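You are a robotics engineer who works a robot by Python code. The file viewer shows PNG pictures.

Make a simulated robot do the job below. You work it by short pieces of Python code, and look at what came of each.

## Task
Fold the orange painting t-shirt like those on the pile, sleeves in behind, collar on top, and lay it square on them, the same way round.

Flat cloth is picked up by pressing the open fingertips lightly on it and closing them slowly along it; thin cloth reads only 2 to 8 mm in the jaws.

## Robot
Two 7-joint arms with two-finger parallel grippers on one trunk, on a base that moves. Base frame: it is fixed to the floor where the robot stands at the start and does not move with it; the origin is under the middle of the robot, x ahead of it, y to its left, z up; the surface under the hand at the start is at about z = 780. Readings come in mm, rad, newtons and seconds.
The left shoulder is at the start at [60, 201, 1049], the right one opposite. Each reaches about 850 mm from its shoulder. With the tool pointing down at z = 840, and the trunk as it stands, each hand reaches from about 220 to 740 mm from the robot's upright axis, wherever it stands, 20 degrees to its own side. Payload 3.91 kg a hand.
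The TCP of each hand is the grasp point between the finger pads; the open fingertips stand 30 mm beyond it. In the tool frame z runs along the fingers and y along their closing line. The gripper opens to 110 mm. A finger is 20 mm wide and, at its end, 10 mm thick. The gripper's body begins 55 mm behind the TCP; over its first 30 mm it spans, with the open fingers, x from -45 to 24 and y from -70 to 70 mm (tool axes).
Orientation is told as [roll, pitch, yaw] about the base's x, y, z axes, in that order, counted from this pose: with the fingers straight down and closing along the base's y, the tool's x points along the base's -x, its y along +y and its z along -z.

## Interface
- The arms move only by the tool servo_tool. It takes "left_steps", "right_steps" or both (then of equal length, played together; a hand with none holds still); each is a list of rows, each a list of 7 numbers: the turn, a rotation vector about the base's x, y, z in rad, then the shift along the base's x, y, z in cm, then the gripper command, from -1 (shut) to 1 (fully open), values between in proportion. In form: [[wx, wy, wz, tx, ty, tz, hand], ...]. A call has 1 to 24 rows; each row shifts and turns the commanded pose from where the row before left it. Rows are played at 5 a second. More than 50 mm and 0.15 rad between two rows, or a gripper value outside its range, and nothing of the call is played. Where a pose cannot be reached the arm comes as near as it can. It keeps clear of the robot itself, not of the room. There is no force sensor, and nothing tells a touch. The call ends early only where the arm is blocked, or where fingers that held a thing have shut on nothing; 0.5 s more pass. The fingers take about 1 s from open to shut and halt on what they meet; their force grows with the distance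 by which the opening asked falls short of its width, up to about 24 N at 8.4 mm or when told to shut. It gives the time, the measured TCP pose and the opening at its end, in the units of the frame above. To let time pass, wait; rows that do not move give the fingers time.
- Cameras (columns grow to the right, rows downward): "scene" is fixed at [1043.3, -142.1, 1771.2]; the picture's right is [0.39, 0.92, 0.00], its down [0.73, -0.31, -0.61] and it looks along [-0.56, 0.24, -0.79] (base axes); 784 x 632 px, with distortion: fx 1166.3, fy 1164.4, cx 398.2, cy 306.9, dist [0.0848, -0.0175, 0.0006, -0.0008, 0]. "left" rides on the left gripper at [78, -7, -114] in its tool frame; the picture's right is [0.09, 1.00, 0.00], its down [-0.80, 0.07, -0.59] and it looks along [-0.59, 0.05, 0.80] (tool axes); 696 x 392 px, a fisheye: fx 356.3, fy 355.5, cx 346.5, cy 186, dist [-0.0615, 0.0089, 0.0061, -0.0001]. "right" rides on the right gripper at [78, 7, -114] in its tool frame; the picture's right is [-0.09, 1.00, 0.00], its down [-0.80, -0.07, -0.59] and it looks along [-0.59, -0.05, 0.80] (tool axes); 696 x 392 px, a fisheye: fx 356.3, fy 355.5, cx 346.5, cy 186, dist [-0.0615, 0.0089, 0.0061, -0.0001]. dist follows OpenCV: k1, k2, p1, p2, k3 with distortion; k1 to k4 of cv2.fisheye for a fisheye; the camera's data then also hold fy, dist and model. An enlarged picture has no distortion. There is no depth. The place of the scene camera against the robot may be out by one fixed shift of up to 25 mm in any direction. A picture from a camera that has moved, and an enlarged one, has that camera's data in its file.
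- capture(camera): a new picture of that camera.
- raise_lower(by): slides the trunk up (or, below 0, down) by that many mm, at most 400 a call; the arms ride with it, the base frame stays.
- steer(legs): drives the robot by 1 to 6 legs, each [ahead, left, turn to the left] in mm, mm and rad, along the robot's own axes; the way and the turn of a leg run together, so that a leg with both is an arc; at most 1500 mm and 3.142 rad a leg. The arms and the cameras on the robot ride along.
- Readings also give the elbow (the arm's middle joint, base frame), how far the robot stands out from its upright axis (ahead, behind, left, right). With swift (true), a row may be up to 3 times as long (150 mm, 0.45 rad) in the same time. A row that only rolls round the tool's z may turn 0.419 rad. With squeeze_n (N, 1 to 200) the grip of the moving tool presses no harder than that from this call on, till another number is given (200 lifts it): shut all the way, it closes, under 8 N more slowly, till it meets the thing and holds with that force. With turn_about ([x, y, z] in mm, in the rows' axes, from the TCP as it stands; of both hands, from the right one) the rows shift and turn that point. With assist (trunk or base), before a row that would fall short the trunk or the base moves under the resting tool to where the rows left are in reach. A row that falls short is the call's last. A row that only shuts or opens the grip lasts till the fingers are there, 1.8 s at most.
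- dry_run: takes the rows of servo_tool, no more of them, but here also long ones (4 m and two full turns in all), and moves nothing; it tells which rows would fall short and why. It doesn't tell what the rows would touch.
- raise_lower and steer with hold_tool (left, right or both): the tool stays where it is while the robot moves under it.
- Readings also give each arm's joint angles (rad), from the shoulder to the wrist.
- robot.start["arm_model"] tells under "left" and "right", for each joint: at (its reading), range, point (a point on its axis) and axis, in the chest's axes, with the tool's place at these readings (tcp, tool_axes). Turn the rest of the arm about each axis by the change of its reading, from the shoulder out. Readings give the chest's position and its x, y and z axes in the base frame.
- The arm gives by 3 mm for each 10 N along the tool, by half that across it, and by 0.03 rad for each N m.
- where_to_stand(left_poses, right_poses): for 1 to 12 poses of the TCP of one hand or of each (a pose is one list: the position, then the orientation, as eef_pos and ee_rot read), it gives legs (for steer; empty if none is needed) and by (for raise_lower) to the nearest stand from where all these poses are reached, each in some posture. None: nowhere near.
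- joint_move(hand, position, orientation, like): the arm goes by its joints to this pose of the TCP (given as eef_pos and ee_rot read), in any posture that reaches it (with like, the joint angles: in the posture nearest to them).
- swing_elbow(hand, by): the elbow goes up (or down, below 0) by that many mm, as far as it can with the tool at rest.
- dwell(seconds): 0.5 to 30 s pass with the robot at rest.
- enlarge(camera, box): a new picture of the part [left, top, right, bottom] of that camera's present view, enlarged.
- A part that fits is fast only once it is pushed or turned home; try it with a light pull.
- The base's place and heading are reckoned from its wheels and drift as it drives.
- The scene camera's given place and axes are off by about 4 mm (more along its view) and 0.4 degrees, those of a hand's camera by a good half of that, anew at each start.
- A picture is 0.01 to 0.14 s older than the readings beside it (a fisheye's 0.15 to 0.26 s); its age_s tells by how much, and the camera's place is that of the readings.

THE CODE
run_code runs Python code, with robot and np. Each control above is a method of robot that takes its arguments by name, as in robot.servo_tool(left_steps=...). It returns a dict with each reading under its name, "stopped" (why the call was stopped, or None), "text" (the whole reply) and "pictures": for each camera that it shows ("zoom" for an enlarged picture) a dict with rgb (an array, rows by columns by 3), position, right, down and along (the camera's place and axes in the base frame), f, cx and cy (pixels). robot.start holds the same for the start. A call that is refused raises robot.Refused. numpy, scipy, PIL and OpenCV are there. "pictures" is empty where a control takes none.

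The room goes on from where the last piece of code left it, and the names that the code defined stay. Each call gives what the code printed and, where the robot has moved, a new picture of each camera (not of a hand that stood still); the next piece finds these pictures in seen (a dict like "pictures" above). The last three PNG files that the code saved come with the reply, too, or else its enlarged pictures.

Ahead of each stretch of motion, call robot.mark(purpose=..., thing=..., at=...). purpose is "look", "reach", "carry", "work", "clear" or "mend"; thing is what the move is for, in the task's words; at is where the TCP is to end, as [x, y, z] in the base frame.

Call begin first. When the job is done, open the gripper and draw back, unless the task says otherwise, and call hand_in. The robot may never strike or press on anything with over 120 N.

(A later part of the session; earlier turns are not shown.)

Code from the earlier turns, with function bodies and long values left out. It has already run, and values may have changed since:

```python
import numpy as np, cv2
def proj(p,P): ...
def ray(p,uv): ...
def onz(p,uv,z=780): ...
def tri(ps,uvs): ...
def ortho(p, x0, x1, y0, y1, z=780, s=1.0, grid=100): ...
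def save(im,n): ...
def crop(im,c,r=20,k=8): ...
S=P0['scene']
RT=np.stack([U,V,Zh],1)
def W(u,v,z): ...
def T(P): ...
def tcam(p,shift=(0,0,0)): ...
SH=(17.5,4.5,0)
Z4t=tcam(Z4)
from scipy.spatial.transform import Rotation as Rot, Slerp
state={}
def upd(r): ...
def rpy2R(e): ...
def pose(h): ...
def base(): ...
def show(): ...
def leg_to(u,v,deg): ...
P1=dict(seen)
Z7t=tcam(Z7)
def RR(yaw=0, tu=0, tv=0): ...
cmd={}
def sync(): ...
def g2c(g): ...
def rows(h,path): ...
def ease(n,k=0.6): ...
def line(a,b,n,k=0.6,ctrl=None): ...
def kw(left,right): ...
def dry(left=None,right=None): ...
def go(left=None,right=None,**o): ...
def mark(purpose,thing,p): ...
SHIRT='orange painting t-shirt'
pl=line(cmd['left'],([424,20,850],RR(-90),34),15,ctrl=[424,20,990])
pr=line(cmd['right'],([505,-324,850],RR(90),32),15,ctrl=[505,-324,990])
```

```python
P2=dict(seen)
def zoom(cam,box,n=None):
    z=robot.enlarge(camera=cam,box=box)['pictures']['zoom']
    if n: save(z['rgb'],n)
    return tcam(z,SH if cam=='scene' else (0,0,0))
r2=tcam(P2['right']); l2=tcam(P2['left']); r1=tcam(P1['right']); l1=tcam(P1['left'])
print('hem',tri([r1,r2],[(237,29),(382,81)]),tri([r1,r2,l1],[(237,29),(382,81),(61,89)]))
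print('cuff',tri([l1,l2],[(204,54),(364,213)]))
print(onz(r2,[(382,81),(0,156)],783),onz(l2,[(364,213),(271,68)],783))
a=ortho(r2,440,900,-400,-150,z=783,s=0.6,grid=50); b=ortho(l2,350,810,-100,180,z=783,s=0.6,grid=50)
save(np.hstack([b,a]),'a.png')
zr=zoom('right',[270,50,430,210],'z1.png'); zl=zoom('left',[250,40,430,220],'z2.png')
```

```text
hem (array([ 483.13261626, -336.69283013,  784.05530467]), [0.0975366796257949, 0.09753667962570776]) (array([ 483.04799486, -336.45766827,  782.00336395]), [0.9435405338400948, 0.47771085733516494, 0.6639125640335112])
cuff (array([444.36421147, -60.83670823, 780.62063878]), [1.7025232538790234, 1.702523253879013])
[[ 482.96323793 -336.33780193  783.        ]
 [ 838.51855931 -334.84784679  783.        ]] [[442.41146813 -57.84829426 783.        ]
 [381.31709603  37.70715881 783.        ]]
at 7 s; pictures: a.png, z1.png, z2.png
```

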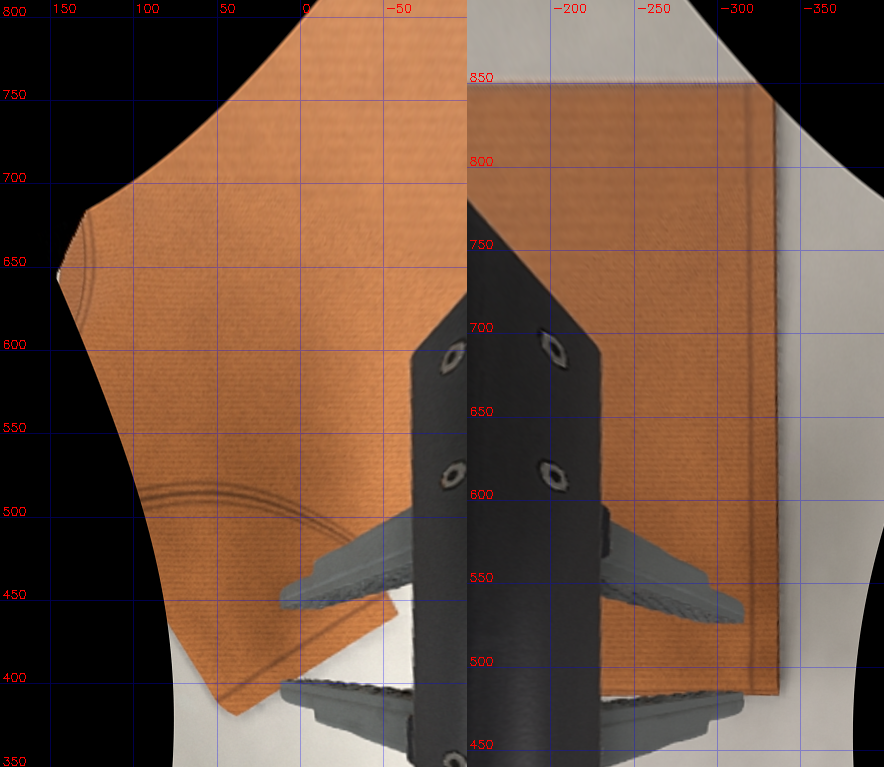

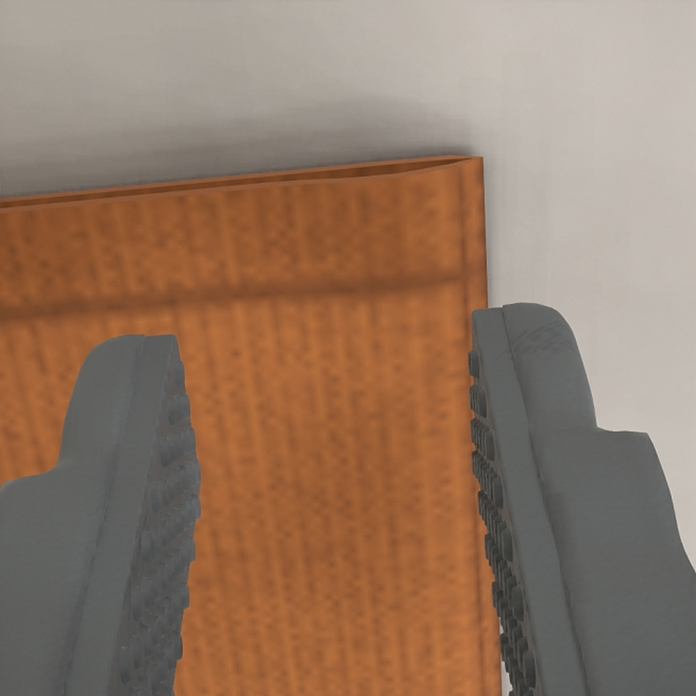

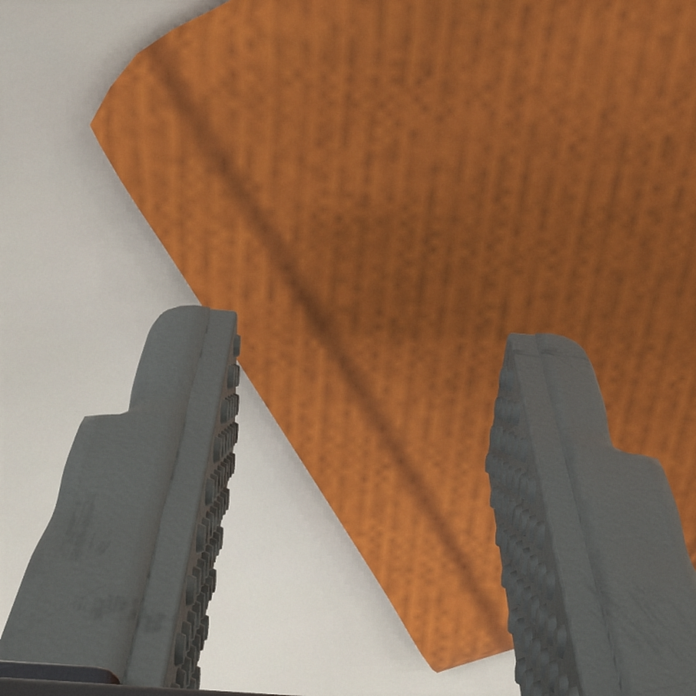

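```python
mark('reach',SHIRT,[424,20,810])
r=go(line(cmd['left'],([424,21,809.5],RR(-90),34),5,k=1),line(cmd['right'],([506.5,-320,809.5],RR(90),32),5,k=1))
zr=zoom('right',[270,50,430,210],'z1.png'); zl=zoom('left',[250,40,430,220],'z2.png')
```

```text
left err [-0.7 -0.8  2.8] ang [ 0.1 -0.1  0.2] at [423.3  20.2 812.3] gap 33.0
right err [-0.8 -0.9  3.7] ang [ 0.1 -0.2 -0.3] at [ 505.7 -320.9  813.2] gap 31.0
at 8 s; pictures: scene, right, left, z1.png, z2.png
```

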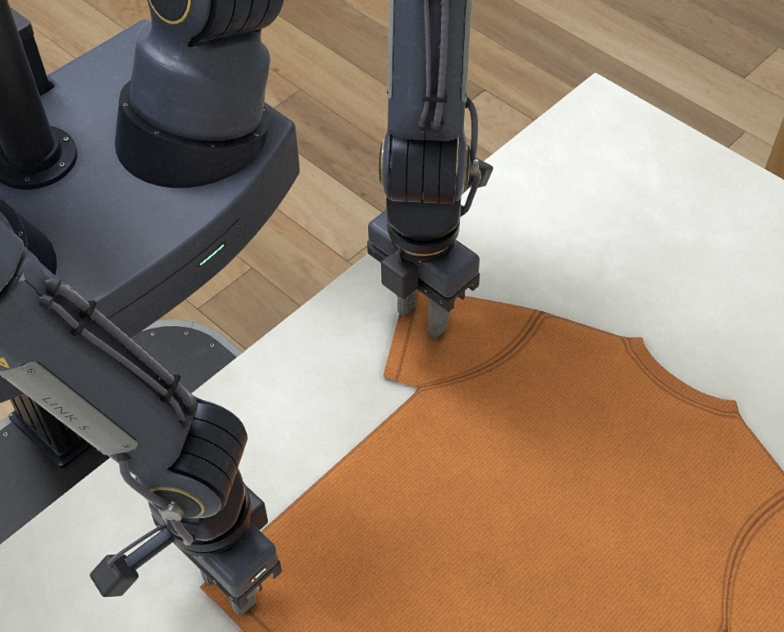

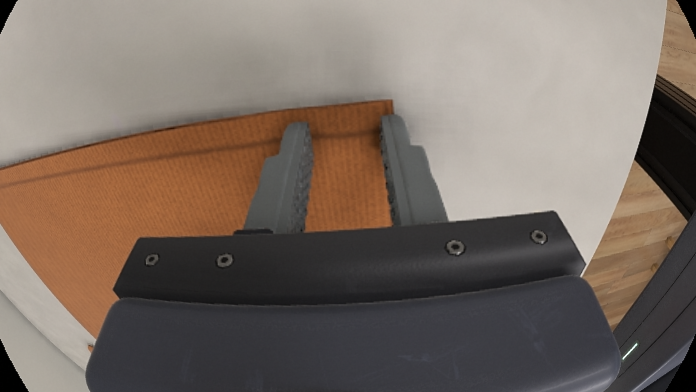

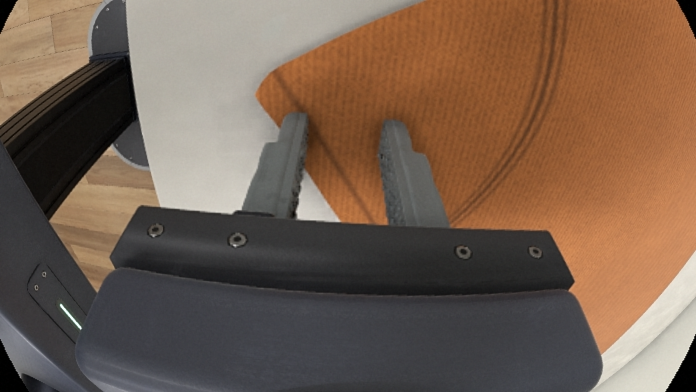

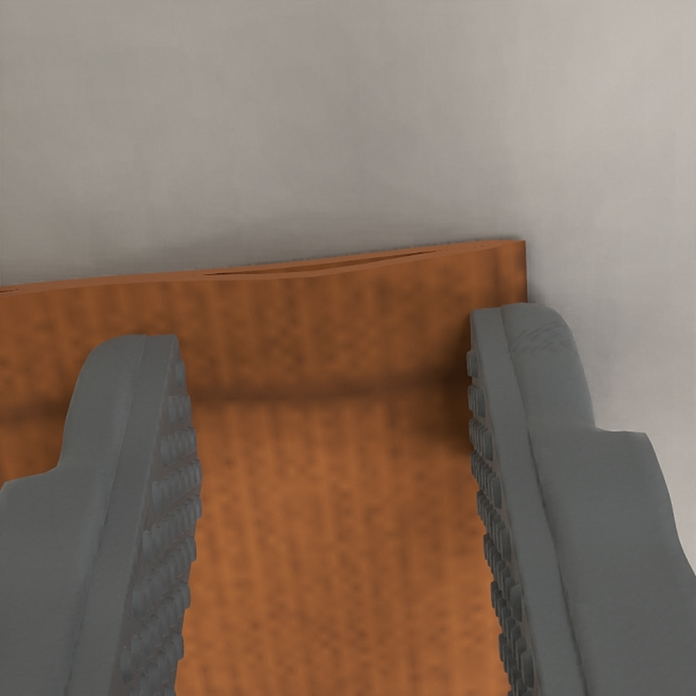

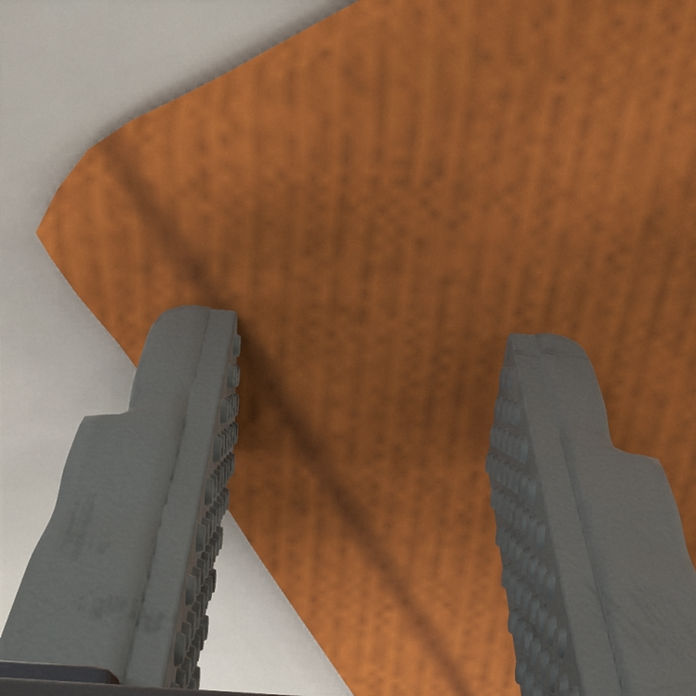

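```python
def pinch(h,d,gaps,dz=0.0,keep=1.0):
    p,Rm,g0=cmd[h]; out=[]; d=np.asarray(d,float)
    for i,g in enumerate(gaps):
        out.append((p+d*keep*(g0-max(g,6))/2+[0,0,dz*min(1,(i+1)/2)],Rm,g))
    return out
mark('reach',SHIRT,[438,21,810])
r=go(pinch('left',[1,0,0],[30,26,22,18,14,0,0,0],dz=0.7),pinch('right',[1,0,0],[28.5,25,21.5,18,14,0,0,0],dz=1.3))
zr=zoom('right',[270,50,430,210],'z1.png'); zl=zoom('left',[250,40,430,220],'z2.png')
```

```text
left err [-1.  -0.2  2.4] ang [-0.4 -0.   0.1] at [437.   20.8 812.6] gap 4.8
right err [-1.6 -0.   2.5] ang [-0.1  0.  -0. ] at [ 517.9 -320.   813.3] gap 5.5
at 10 s; pictures: scene, right, left, z1.png, z2.png
```

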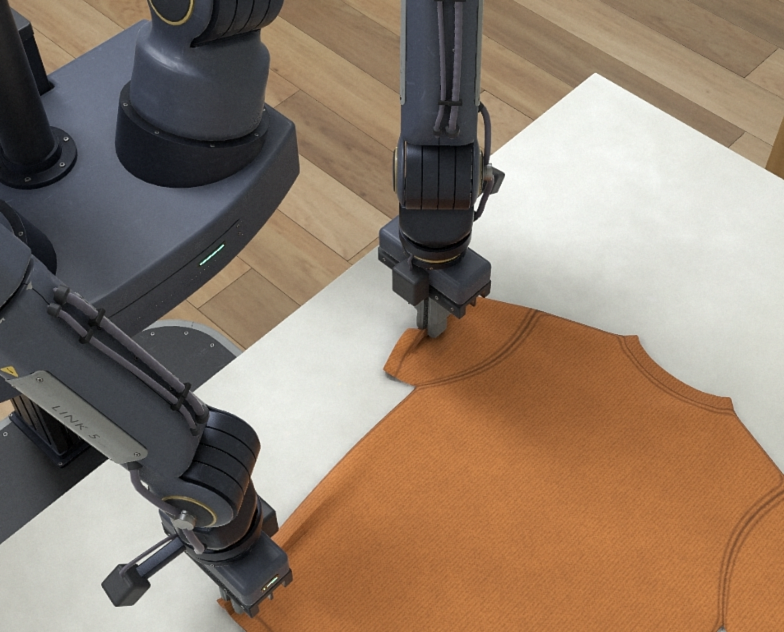

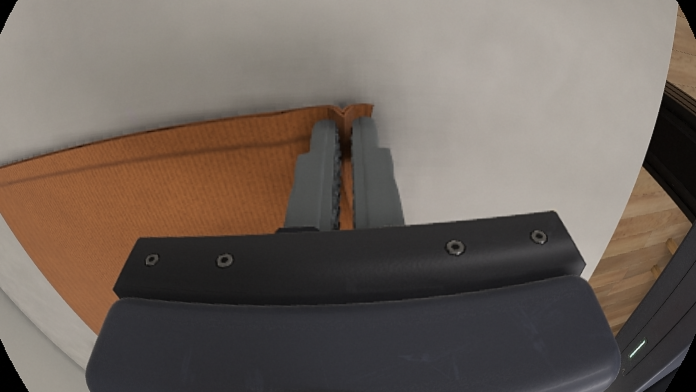

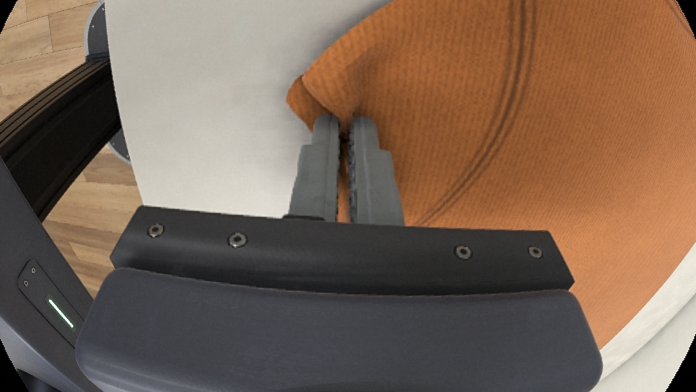

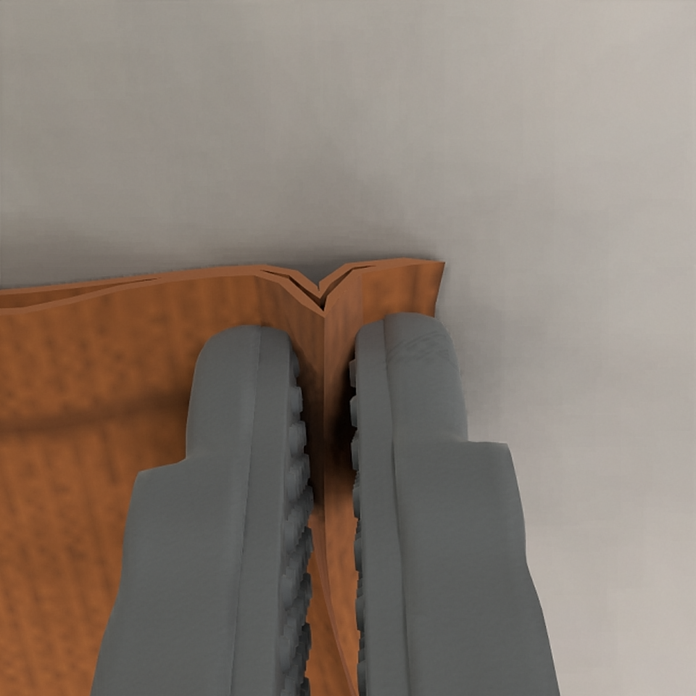

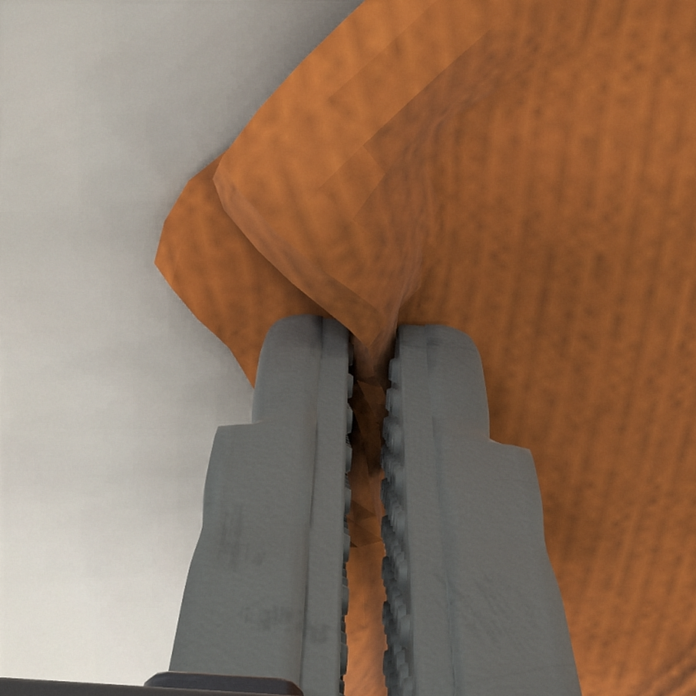

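```python
def tip2tcp(t,Rm): return np.asarray(t,float)+Rm@np.array([0,0,30.])
def tip(h): return cmd[h][0]-cmd[h][1]@np.array([0,0,30.])
def arc(h,end,H,yaw,tu=0,tv=0,n=16,k=0.5,z0=783):
    a=tip(h).copy(); a[2]=max(a[2],z0); b=np.asarray(end,float); out=[]
    sl=Slerp([0,1],Rot.from_matrix([cmd[h][1],RR(yaw,tu,tv)]))
    for t in ease(n,k):
        t=min(t,1); th=np.pi*t; f=0.8*(1-np.cos(th))/2+0.2*t
        p=a+(b-a)*f; p[2]+=H*np.sin(th); Rm=sl(t).as_matrix()
        out.append((tip2tcp(p,Rm),Rm,0))
    return out
St=tcam(seen['scene'],SH)
print(onz(St,[(638,335),(732,398),(722,628),(415,386)],783).round(1)); print(onz(tcam(S,SH),[(642,338),(735,401),(418,388),(199,587)],783).round(1))
pl=arc('left',[669,21,794],100,-90,tu=20); pr=arc('right',[594,-320,793],36,90,tu=25)
r=dry(pl,pr)
```

```text
[[602.  156.6 783. ]
 [716.5 158.2 783. ]
 [845.1 -50.  783. ]
 [478.1 -52.1 783. ]]
[[ 607.3  156.4  783. ]
 [ 720.7  157.3  783. ]
 [ 482.   -51.8  783. ]
 [ 486.9 -343.4  783. ]]
every row is in reach
at 10 s; pictures: scene
```

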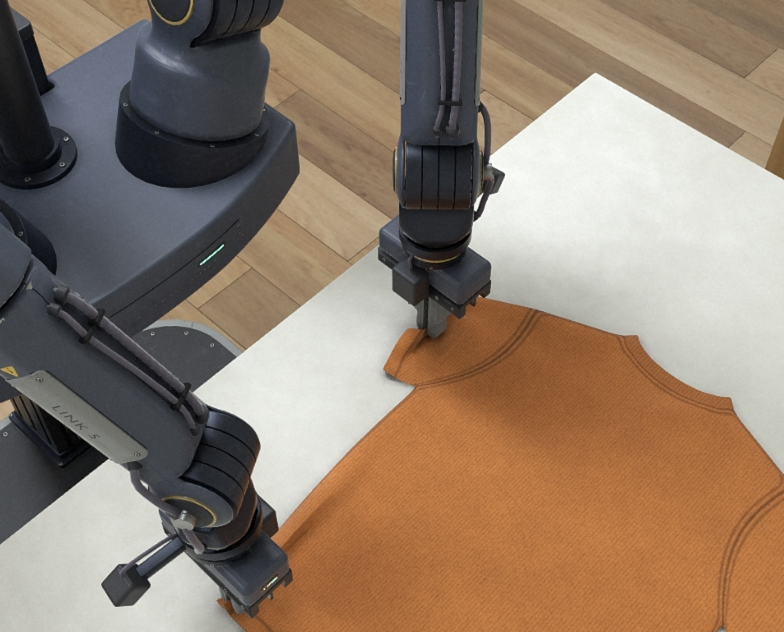

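```python
SH=tuple(np.array([17.5,4.5,0])+W(-2.5,6.5,0))
pl=arc('left',[665,21,794],98,-90,tu=20); pr=arc('right',[593,-320,793],36,90,tu=25)
mark('work',SHIRT,pl[-1][0])
r=go(pl,pr); show()
def top(box=(400,1000,-450,250),z=786,n='a.png',sc=0.8):
    p=tcam(robot.capture(camera='scene')['pictures']['scene'],SH); save(ortho(p,*box,z=z,s=sc,grid=50),n); return p
St=top()
```

```text
left err [-0.5 -0.3  0.8] ang [ 0.1 -0.   0.1] at [674.7  20.7 823. ] gap 4.5
right err [-0.6 -0.4  0.9] ang [ 0.1 -0.1 -0.1] at [ 605.1 -320.4  821.1] gap 5.2
left [674.7  20.7 823. ] rpy [-20.    0.1 -89.9] gap 4.5 elbow [ 449.   76. 1110.]
right [ 605.1 -320.4  821.1] rpy [24.9 -0.1 89.9] gap 5.2 elbow [ 432. -398. 1171.]
base (array([  59.26922962, -160.62247172]), np.float64(0.07560758474601233)) chest z 1049.0 stopped None t 13.3
at 13 s; pictures: scene, right, left, a.png
```

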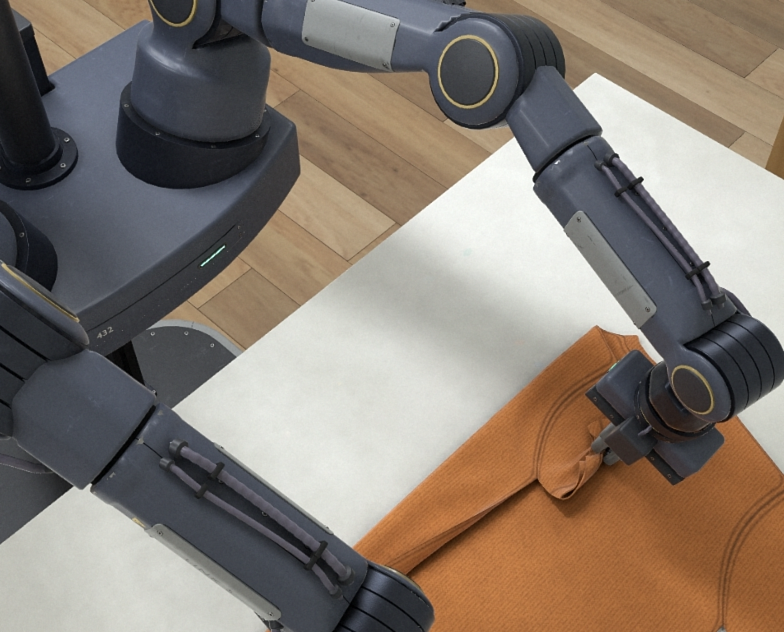

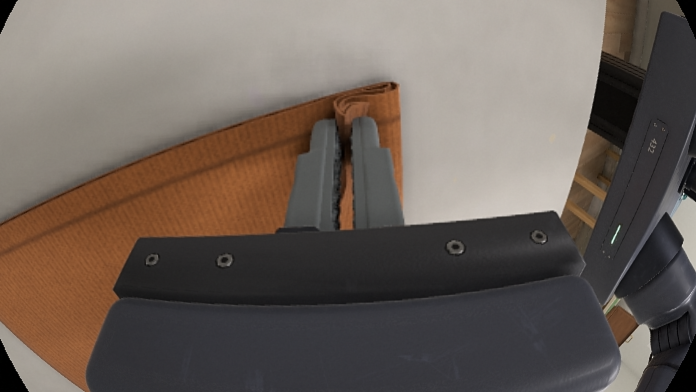

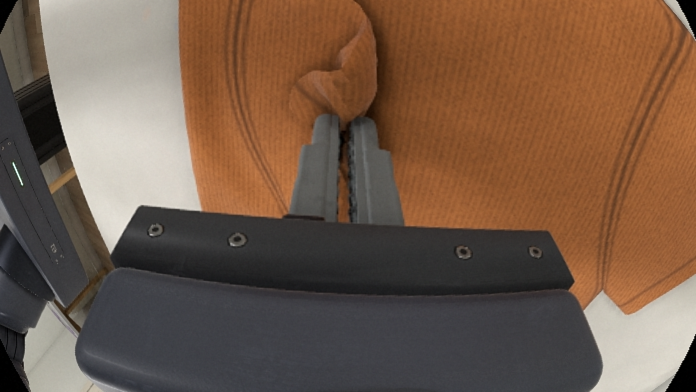

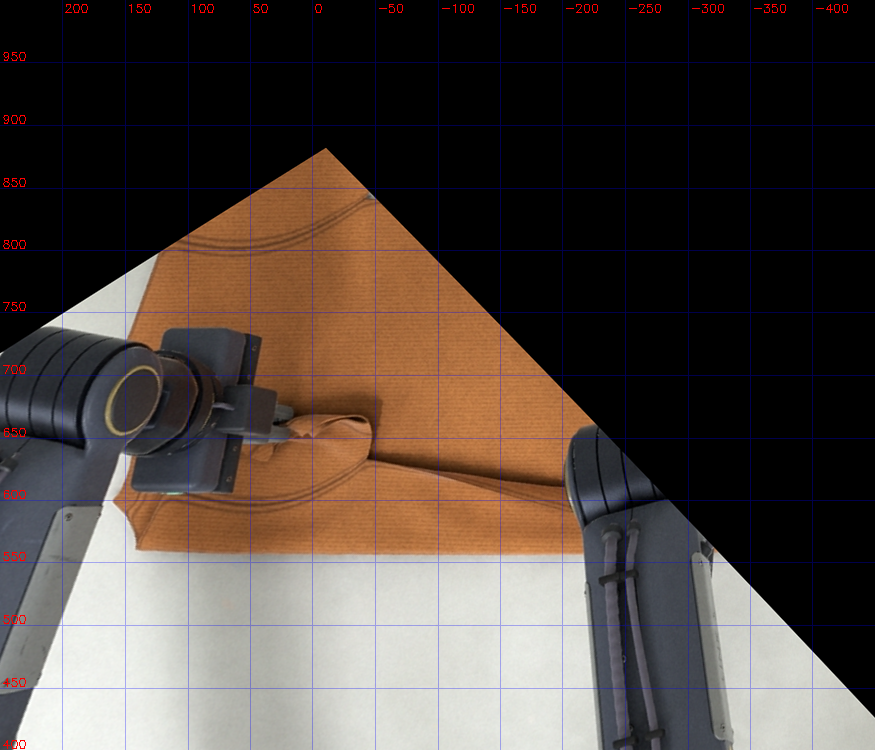

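```python
zr=zoom('right',[290,50,430,190],'z1.png'); zl=zoom('left',[250,0,430,180],'z2.png')
r3=tcam(seen['right']); print(onz(r3,[(399,86),(402,200)],785)); 
zs=zoom('scene',[380,380,680,632],'z3.png')
```

```text
[[ 557.37086803 -334.4662278   785.        ]
 [ 556.09300173 -260.74996623  785.        ]]
at 13 s; pictures: z1.png, z2.png, z3.png
```

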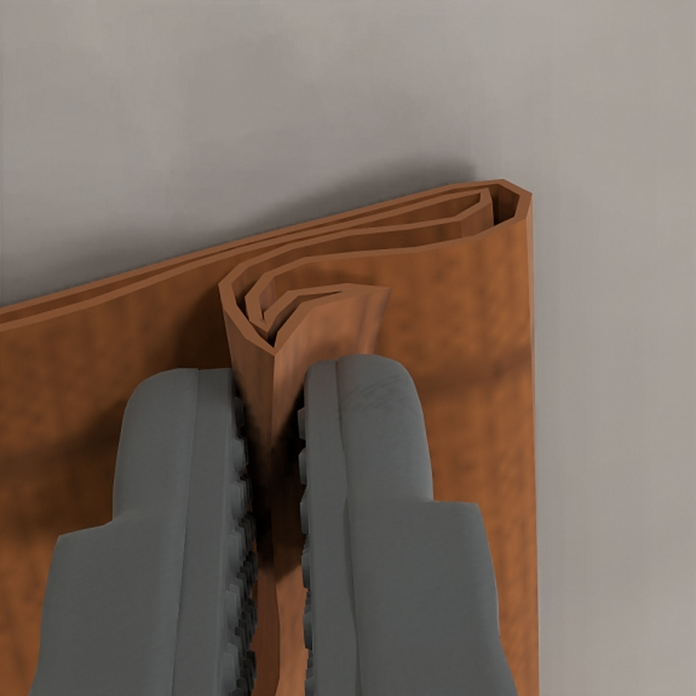

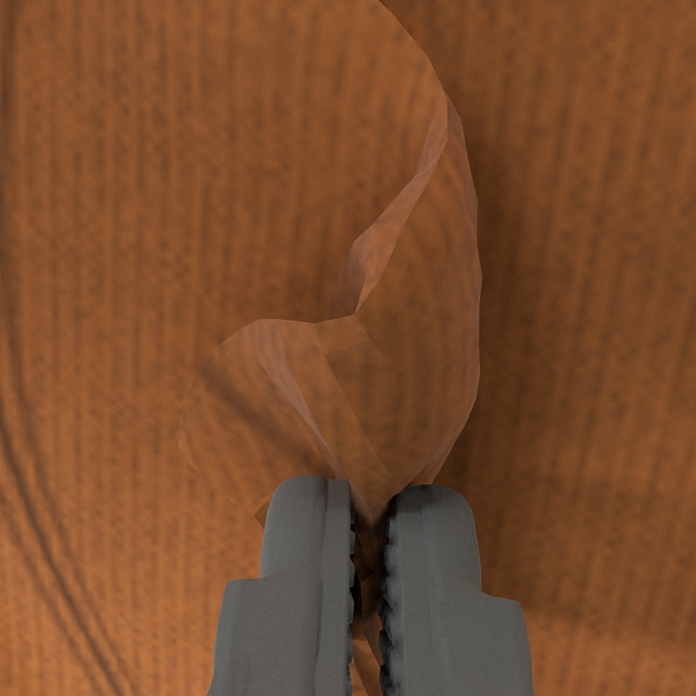

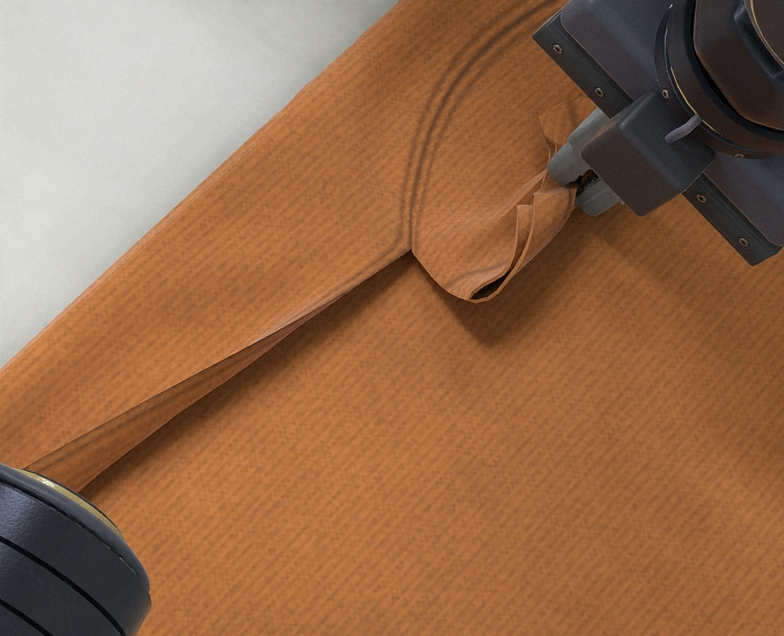

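```python
def tp(t,yaw,tu=0,tv=0,g=0):
    Rm=RR(yaw,tu,tv); return (tip2tcp(t,Rm),Rm,g)
pl=[tp([667,21,795],-90,17,0,10),tp([671,21,795],-90,14,0,20),tp([678,21,795],-90,10,0,24),tp([688,21,794],-90,7,0,24),tp([700,21,793],-90,4,0,24),tp([712,21,793],-90,2,0,24),tp([723,21,795],-90,0,0,24),tp([731,21,803],-90,0,0,26),tp([735,21,818],-90,0,0,30),tp([736,21,830],-90,0,0,30),tp([736,21,835],-90,0,0,30)]
pr=[tp([596,-320,794],90,22,0,10),tp([601,-320,795],90,18,0,20),tp([608,-320,795],90,14,0,24),tp([617,-320,794],90,10,0,24),tp([627,-320,793],90,6,0,24),tp([638,-320,793],90,3,0,24),tp([649,-320,795],90,0,0,24),tp([658,-320,803],90,0,0,26),tp([663,-320,818],90,0,0,29),tp([665,-320,830],90,0,0,29),tp([665,-320,835],90,0,0,29)]
mark('clear',SHIRT,pl[-1][0])
r=go(pl,pr); show(); St=top()
```

```text
left err [ 0.2 -0.3  0.7] ang [-0.1 -0.   0. ] at [736.2  20.7 865.7] gap 30.5
right err [-0.7 -0.4  0.3] ang [0.4 0.1 0. ] at [ 664.3 -320.4  865.3] gap 29.5
left [736.2  20.7 865.7] rpy [  0.   -0.1 -90. ] gap 30.5 elbow [ 437.   84. 1151.]
right [ 664.3 -320.4  865.3] rpy [ 0.1 -0.4 90. ] gap 29.5 elbow [ 404. -406. 1227.]
base (array([  59.26922962, -160.62247172]), np.float64(0.07560758474601233)) chest z 1049.0 stopped None t 16.0
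at 16 s; pictures: scene, right, left, a.png
```

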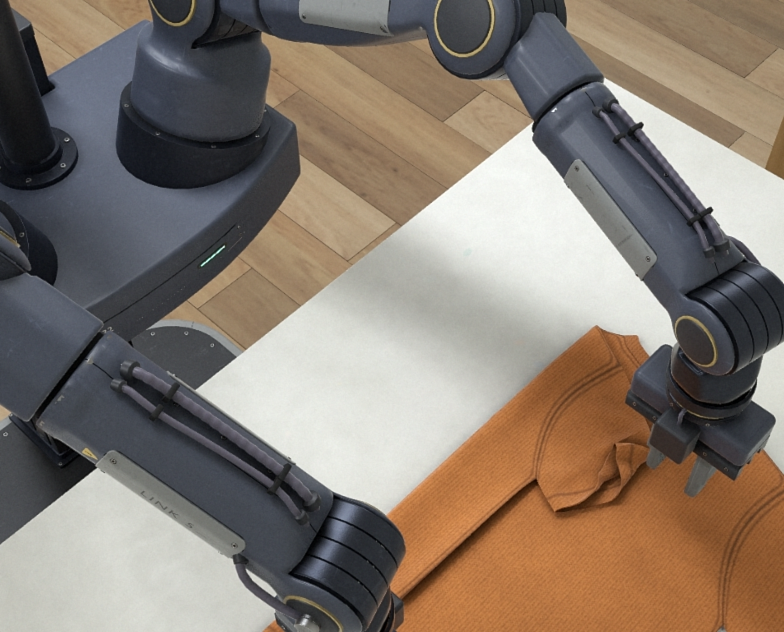

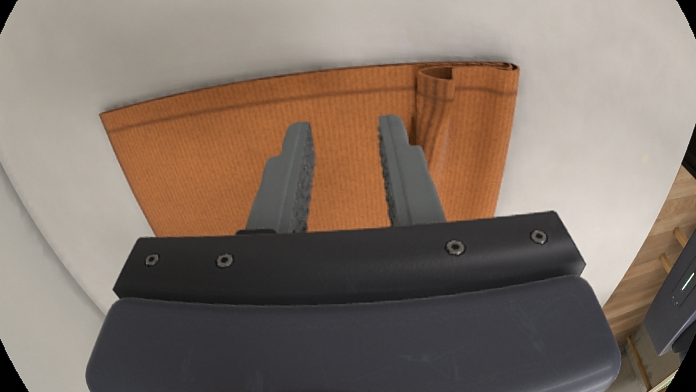

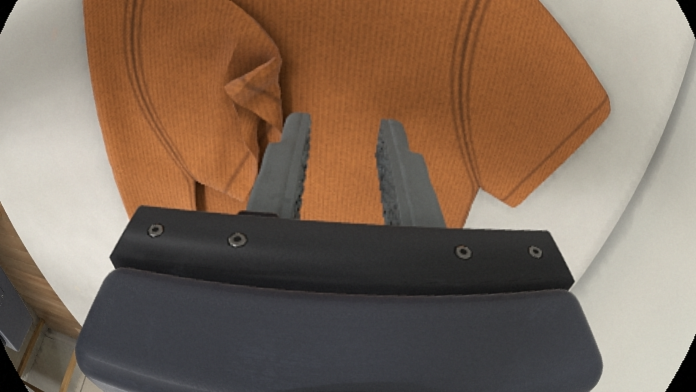

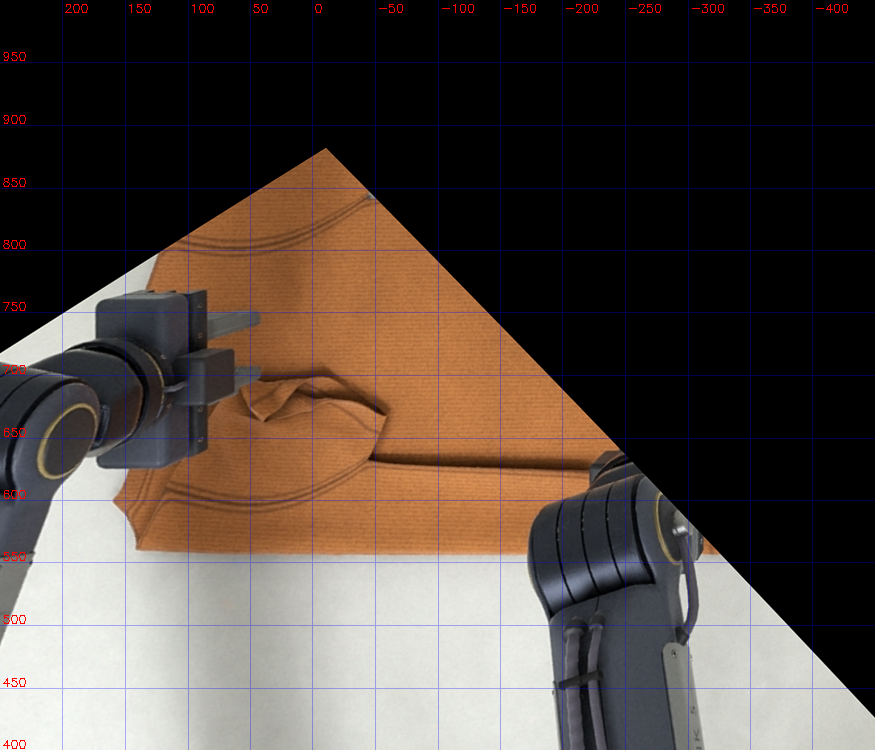

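```python
P4=dict(seen); r4=tcam(P4['right']); l4=tcam(P4['left'])
zr=zoom('right',[390,30,540,180],'z1.png'); zs=zoom('scene',[500,380,720,560],'z2.png')
print('hem far',onz(r4,[(100,114),(157,235)],783).round(1),'crease',onz(r4,[(519,66),(496,215)],785).round(1))
print('far sleeve',onz(l4,[(610,105),(514,207),(480,187),(540,0)],783).round(1))
a=ortho(r4,500,1000,-400,-150,z=783,s=0.6,grid=50); b=ortho(l4,500,1000,-100,180,z=783,s=0.6,grid=50)
save(np.hstack([b,a]),'a.png')
```

```text
hem far [[ 843.3 -334.2  783. ]
 [ 841.4 -213.   783. ]] crease [[ 555.8 -336.1  785. ]
 [ 554.4 -214.6  785. ]]
far sleeve [[931.2  45.6 783. ]
 [876.1 -55.5 783. ]
 [839.2 -38.9 783. ]
 [844.9 100.8 783. ]]
at 16 s; pictures: z1.png, z2.png, a.png
```

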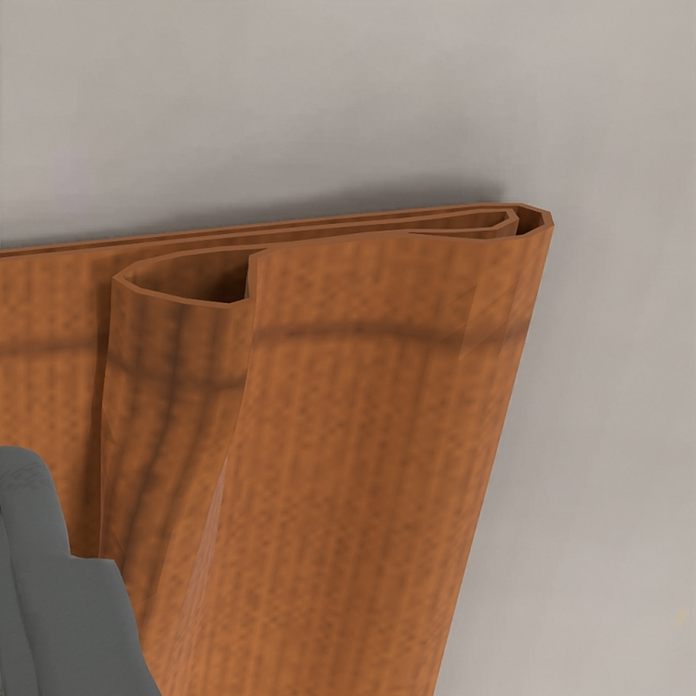

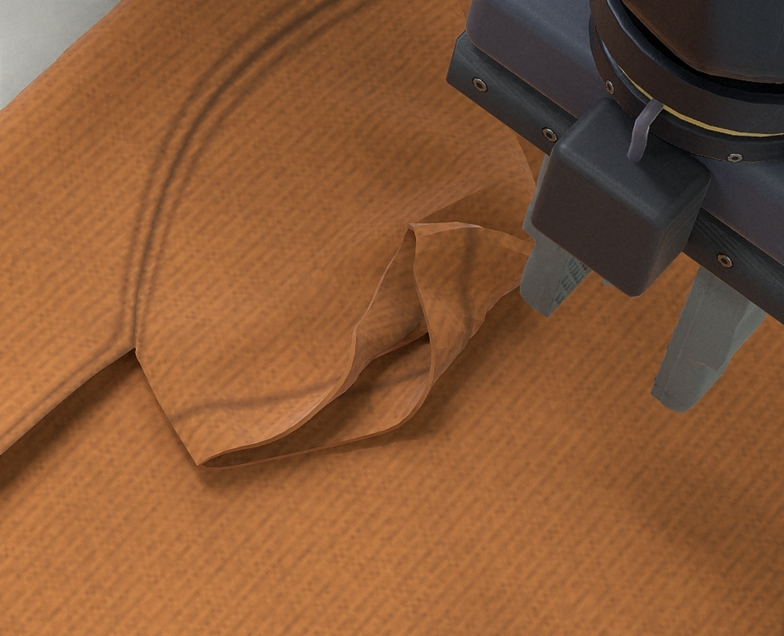

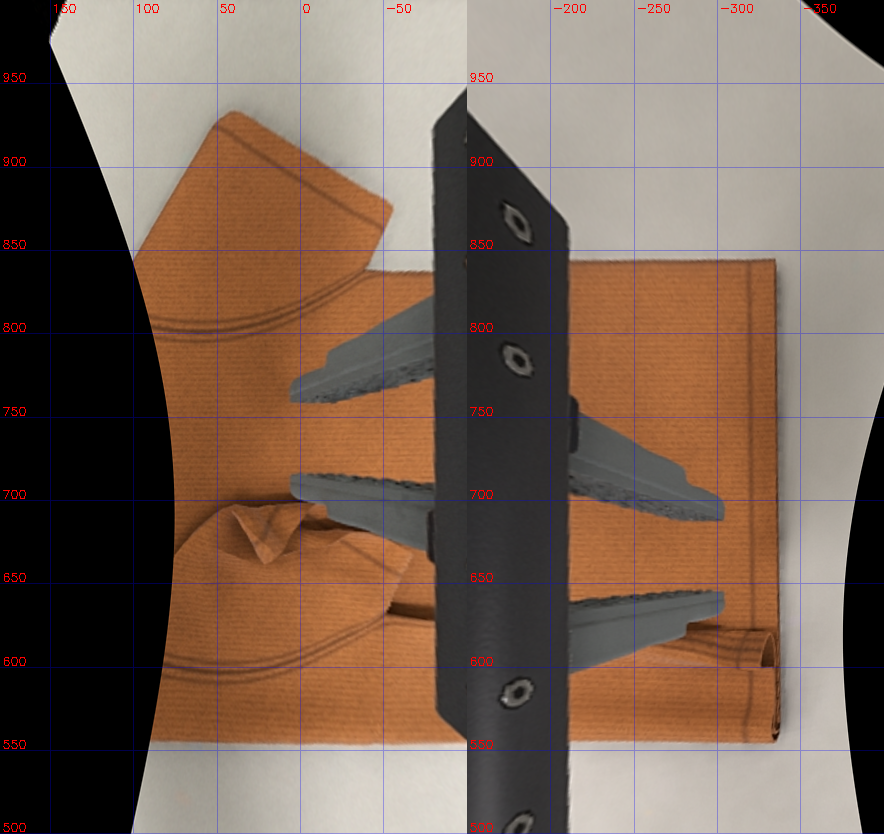

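```python
zl=zoom('left',[190,10,330,210],'z1.png')
print(tri([zs,l4],[(411,226),(226,90)]))
print(tri([zs,l4],[(136,349),(195,180)]))
print(tri([zs,l4],[(200,466),(245,203)]))
```

```text
(array([669.55925334,  27.95519166, 804.84858489]), [0.954653044938283, 0.9546530449382254])
(array([635.43535759, -45.54210883, 790.347341  ]), [0.5046199270541362, 0.504619927054053])
(array([671.19261697, -61.55674393, 791.78224381]), [1.217877326375962, 1.2178773263757388])
at 16 s; pictures: z1.png
```

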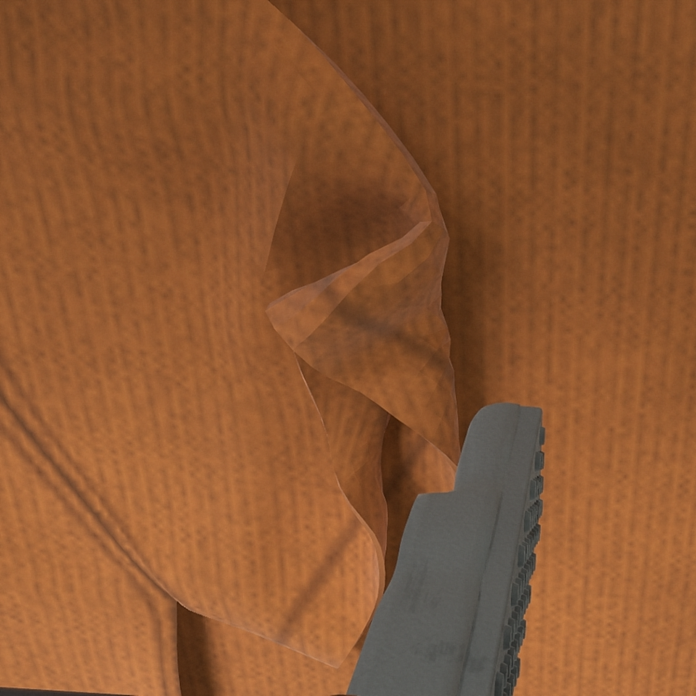

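```python
pts=[(722,23,836),(696,26,834),(668,28,828),(645,29,816),(634,29,802),(634,29,794),(642,29,792),(655,29,791.5),(670,29,791.5),(685,29,791),(700,29,790),(715,29,789.5),(728,28,790),(737,26,798),(739,24,815),(737,23,830),(736,23,835)]
pl=[tp(p,-90,0,0,30) for p in pts]
mark('mend',SHIRT,pl[-1][0])
r=go(pl,None); zs=zoom('scene',[500,380,720,560],'z2.png'); St=top()
```

```text
left err [-0.1 -0.6  0.7] ang [-0.1 -0.   0. ] at [735.9  22.4 865.7] gap 30.5
at 20 s; pictures: scene, z2.png, a.png
```

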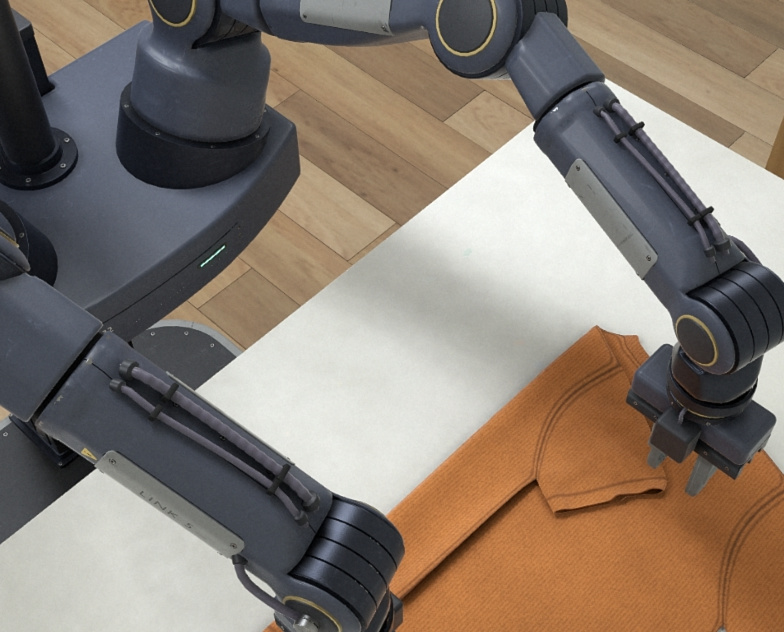

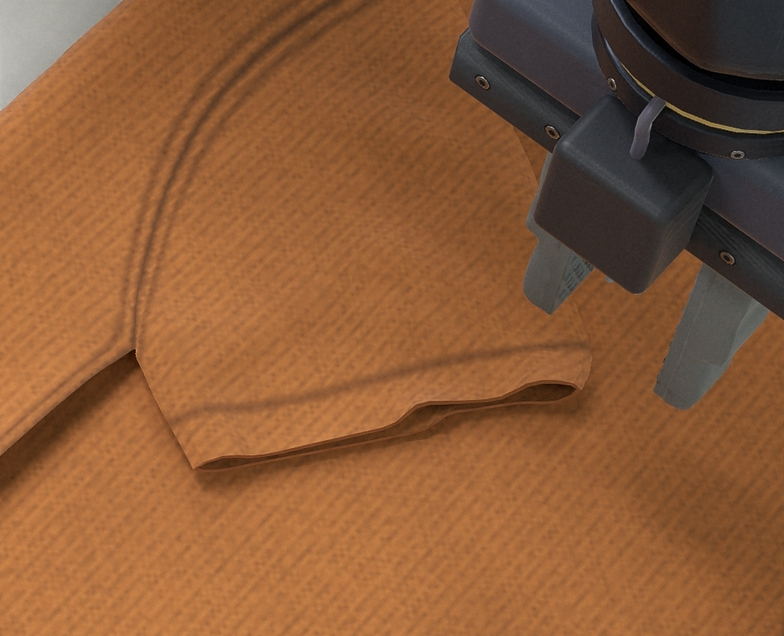

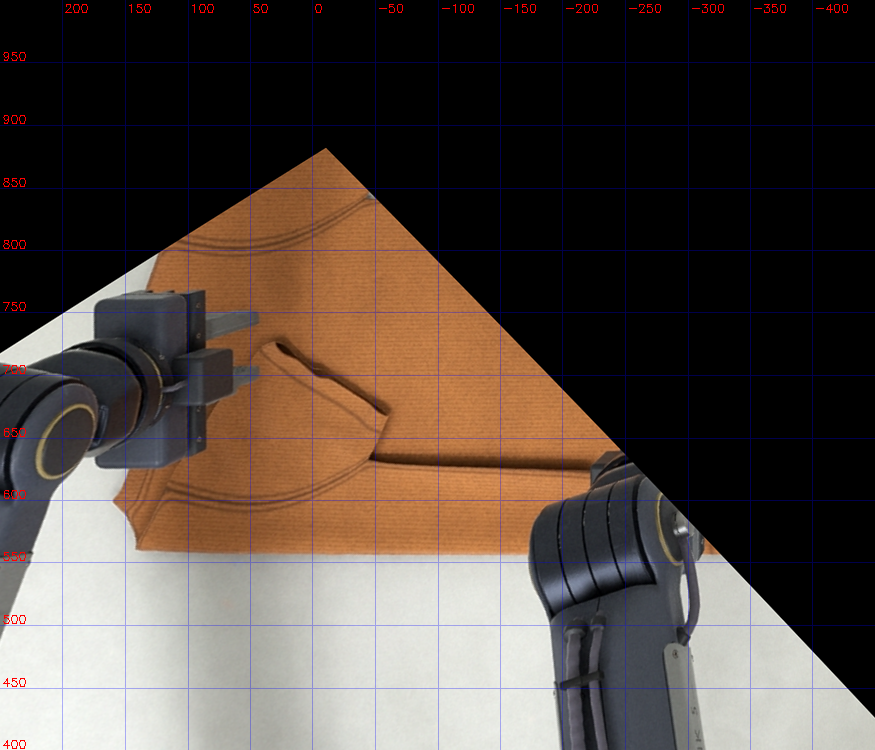

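```python
def wp(p,Rm): return [*map(float,W(*p)),*map(float,Rot.from_matrix(RT@Rm).as_euler('xyz'))]
r=robot.where_to_stand(left_poses=[wp([902,30,810],RR(-90)),wp([640,30,820],RR(-90,-40))],right_poses=[wp([825,-320,810],RR(90)),wp([720,-320,820],RR(90,-40))]); print(r['text'])
r=robot.where_to_stand(left_poses=[wp([1000,30,810],RR(-90))],right_poses=[wp([1000,-320,810],RR(90))]); print(r['text'])
z=zoom('right',[600,120,696,330],'z1.png'); z=zoom('left',[0,150,110,392],'z2.png'); z=zoom('scene',[0,280,300,560],'z3.png')
```

```text
legs: [[300.0, -225.0, 0.0]]
by: 0.0
legs: [[300.0, 0.0, 0.0]]
by: 0.0
at 20 s; pictures: scene, z1.png, z2.png, z3.png
```

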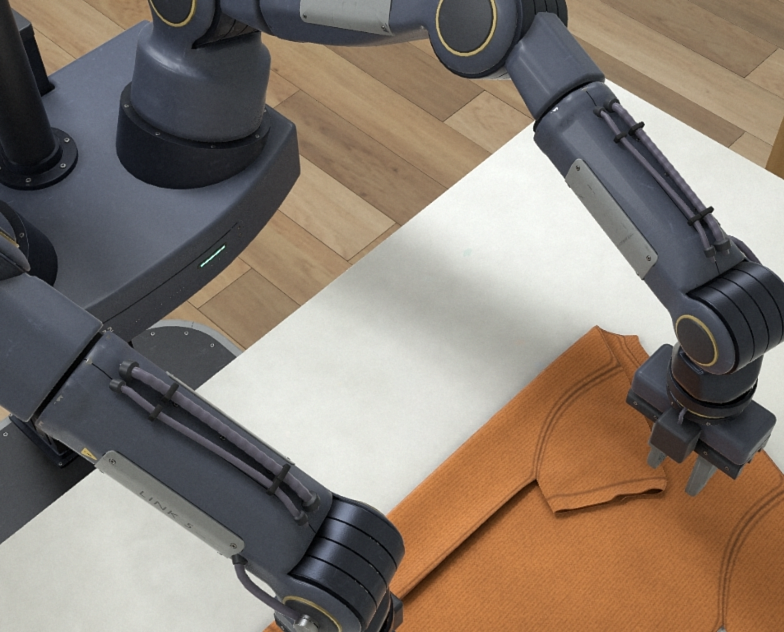

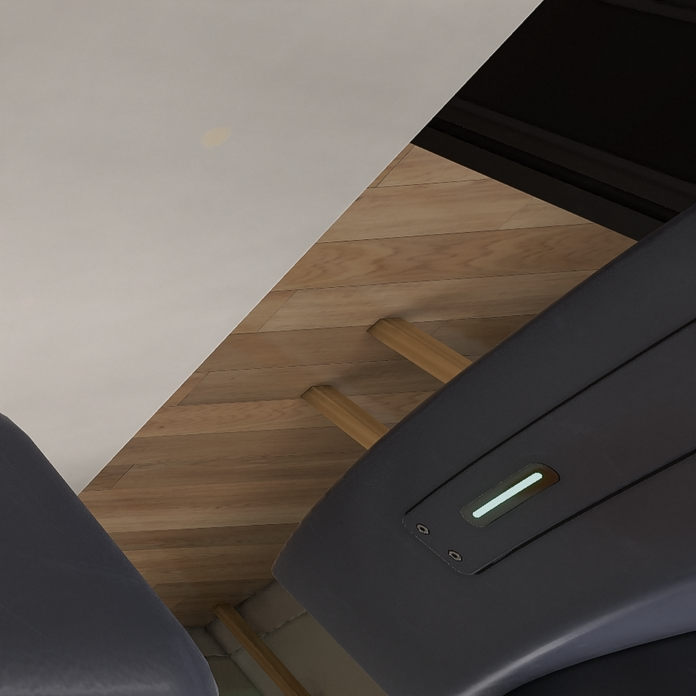

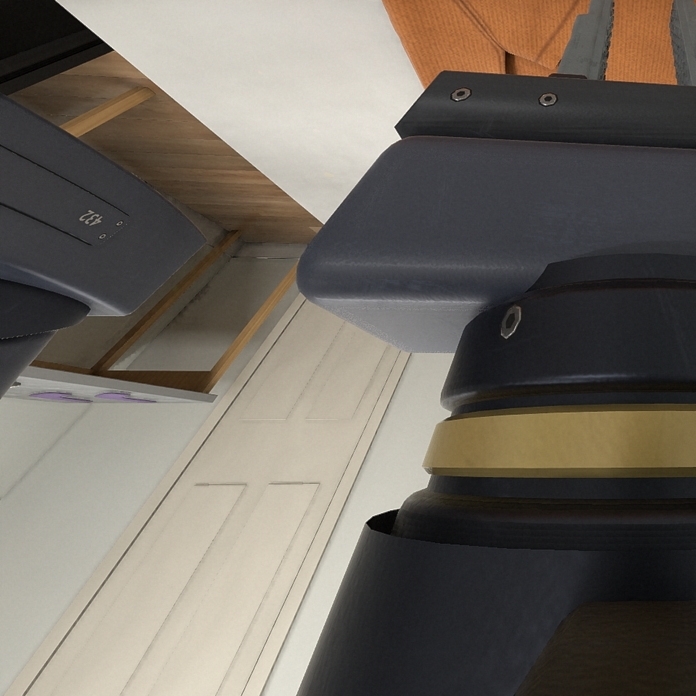

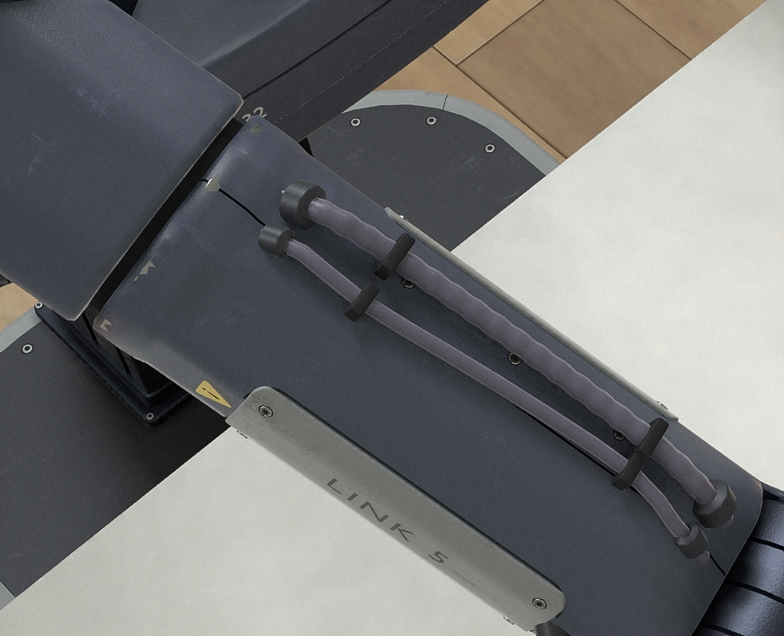

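```python
zr=zoom('right',[600,120,696,330]); zl=zoom('left',[0,150,110,392]); St=tcam(seen['scene'],SH)
print('LED',tri([zr,St],[(509,495),(212,255)]))
for u in (245,255,265):
    for name,c,px in(('r',zr,[(400,432),(470,368),(560,297),(680,215),(272,572)]),('l',zl,[(10,100),(90,143),(160,195),(208,240)])):
        v=ray(c,px); o=c['position']; print(u,name,(o+v*((u-o[0])/v[:,0])[:,None]).round()[:,1:].tolist())
for lp,rp in(([wp([902,30,810],RR(-90))],[wp([825,-320,810],RR(90))]),([wp([902,30,810],RR(-90)),wp([640,30,820],RR(-90,-30))],[wp([825,-320,810],RR(90)),wp([720,-320,820],RR(90,-30))])):
    print(robot.where_to_stand(left_poses=lp,right_poses=rp)['text'])
```

```text
LED (array([ 237.39515094, -101.50498903,  841.35838848]), [0.2787742690333747, 0.2787742690334803])
245 r [[-100.0, 810.0], [-143.0, 807.0], [-185.0, 806.0], [-227.0, 807.0], [11.0, 825.0]]
245 l [[-117.0, 810.0], [-176.0, 807.0], [-257.0, 813.0], [-340.0, 824.0]]
255 r [[-107.0, 814.0], [-149.0, 811.0], [-190.0, 810.0], [-231.0, 811.0], [1.0, 829.0]]
255 l [[-112.0, 814.0], [-170.0, 811.0], [-250.0, 816.0], [-331.0, 827.0]]
265 r [[-114.0, 818.0], [-155.0, 815.0], [-195.0, 814.0], [-235.0, 815.0], [-9.0, 833.0]]
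265 l [[-108.0, 817.0], [-164.0, 814.0], [-243.0, 820.0], [-322.0, 830.0]]
legs: [[300.0, 0.0, 0.0]]
by: 0.0
legs: [[300.0, -225.0, 0.0]]
by: 0.0
at 20 s; pictures: scene, 049_zoom.png, 050_zoom.png
```

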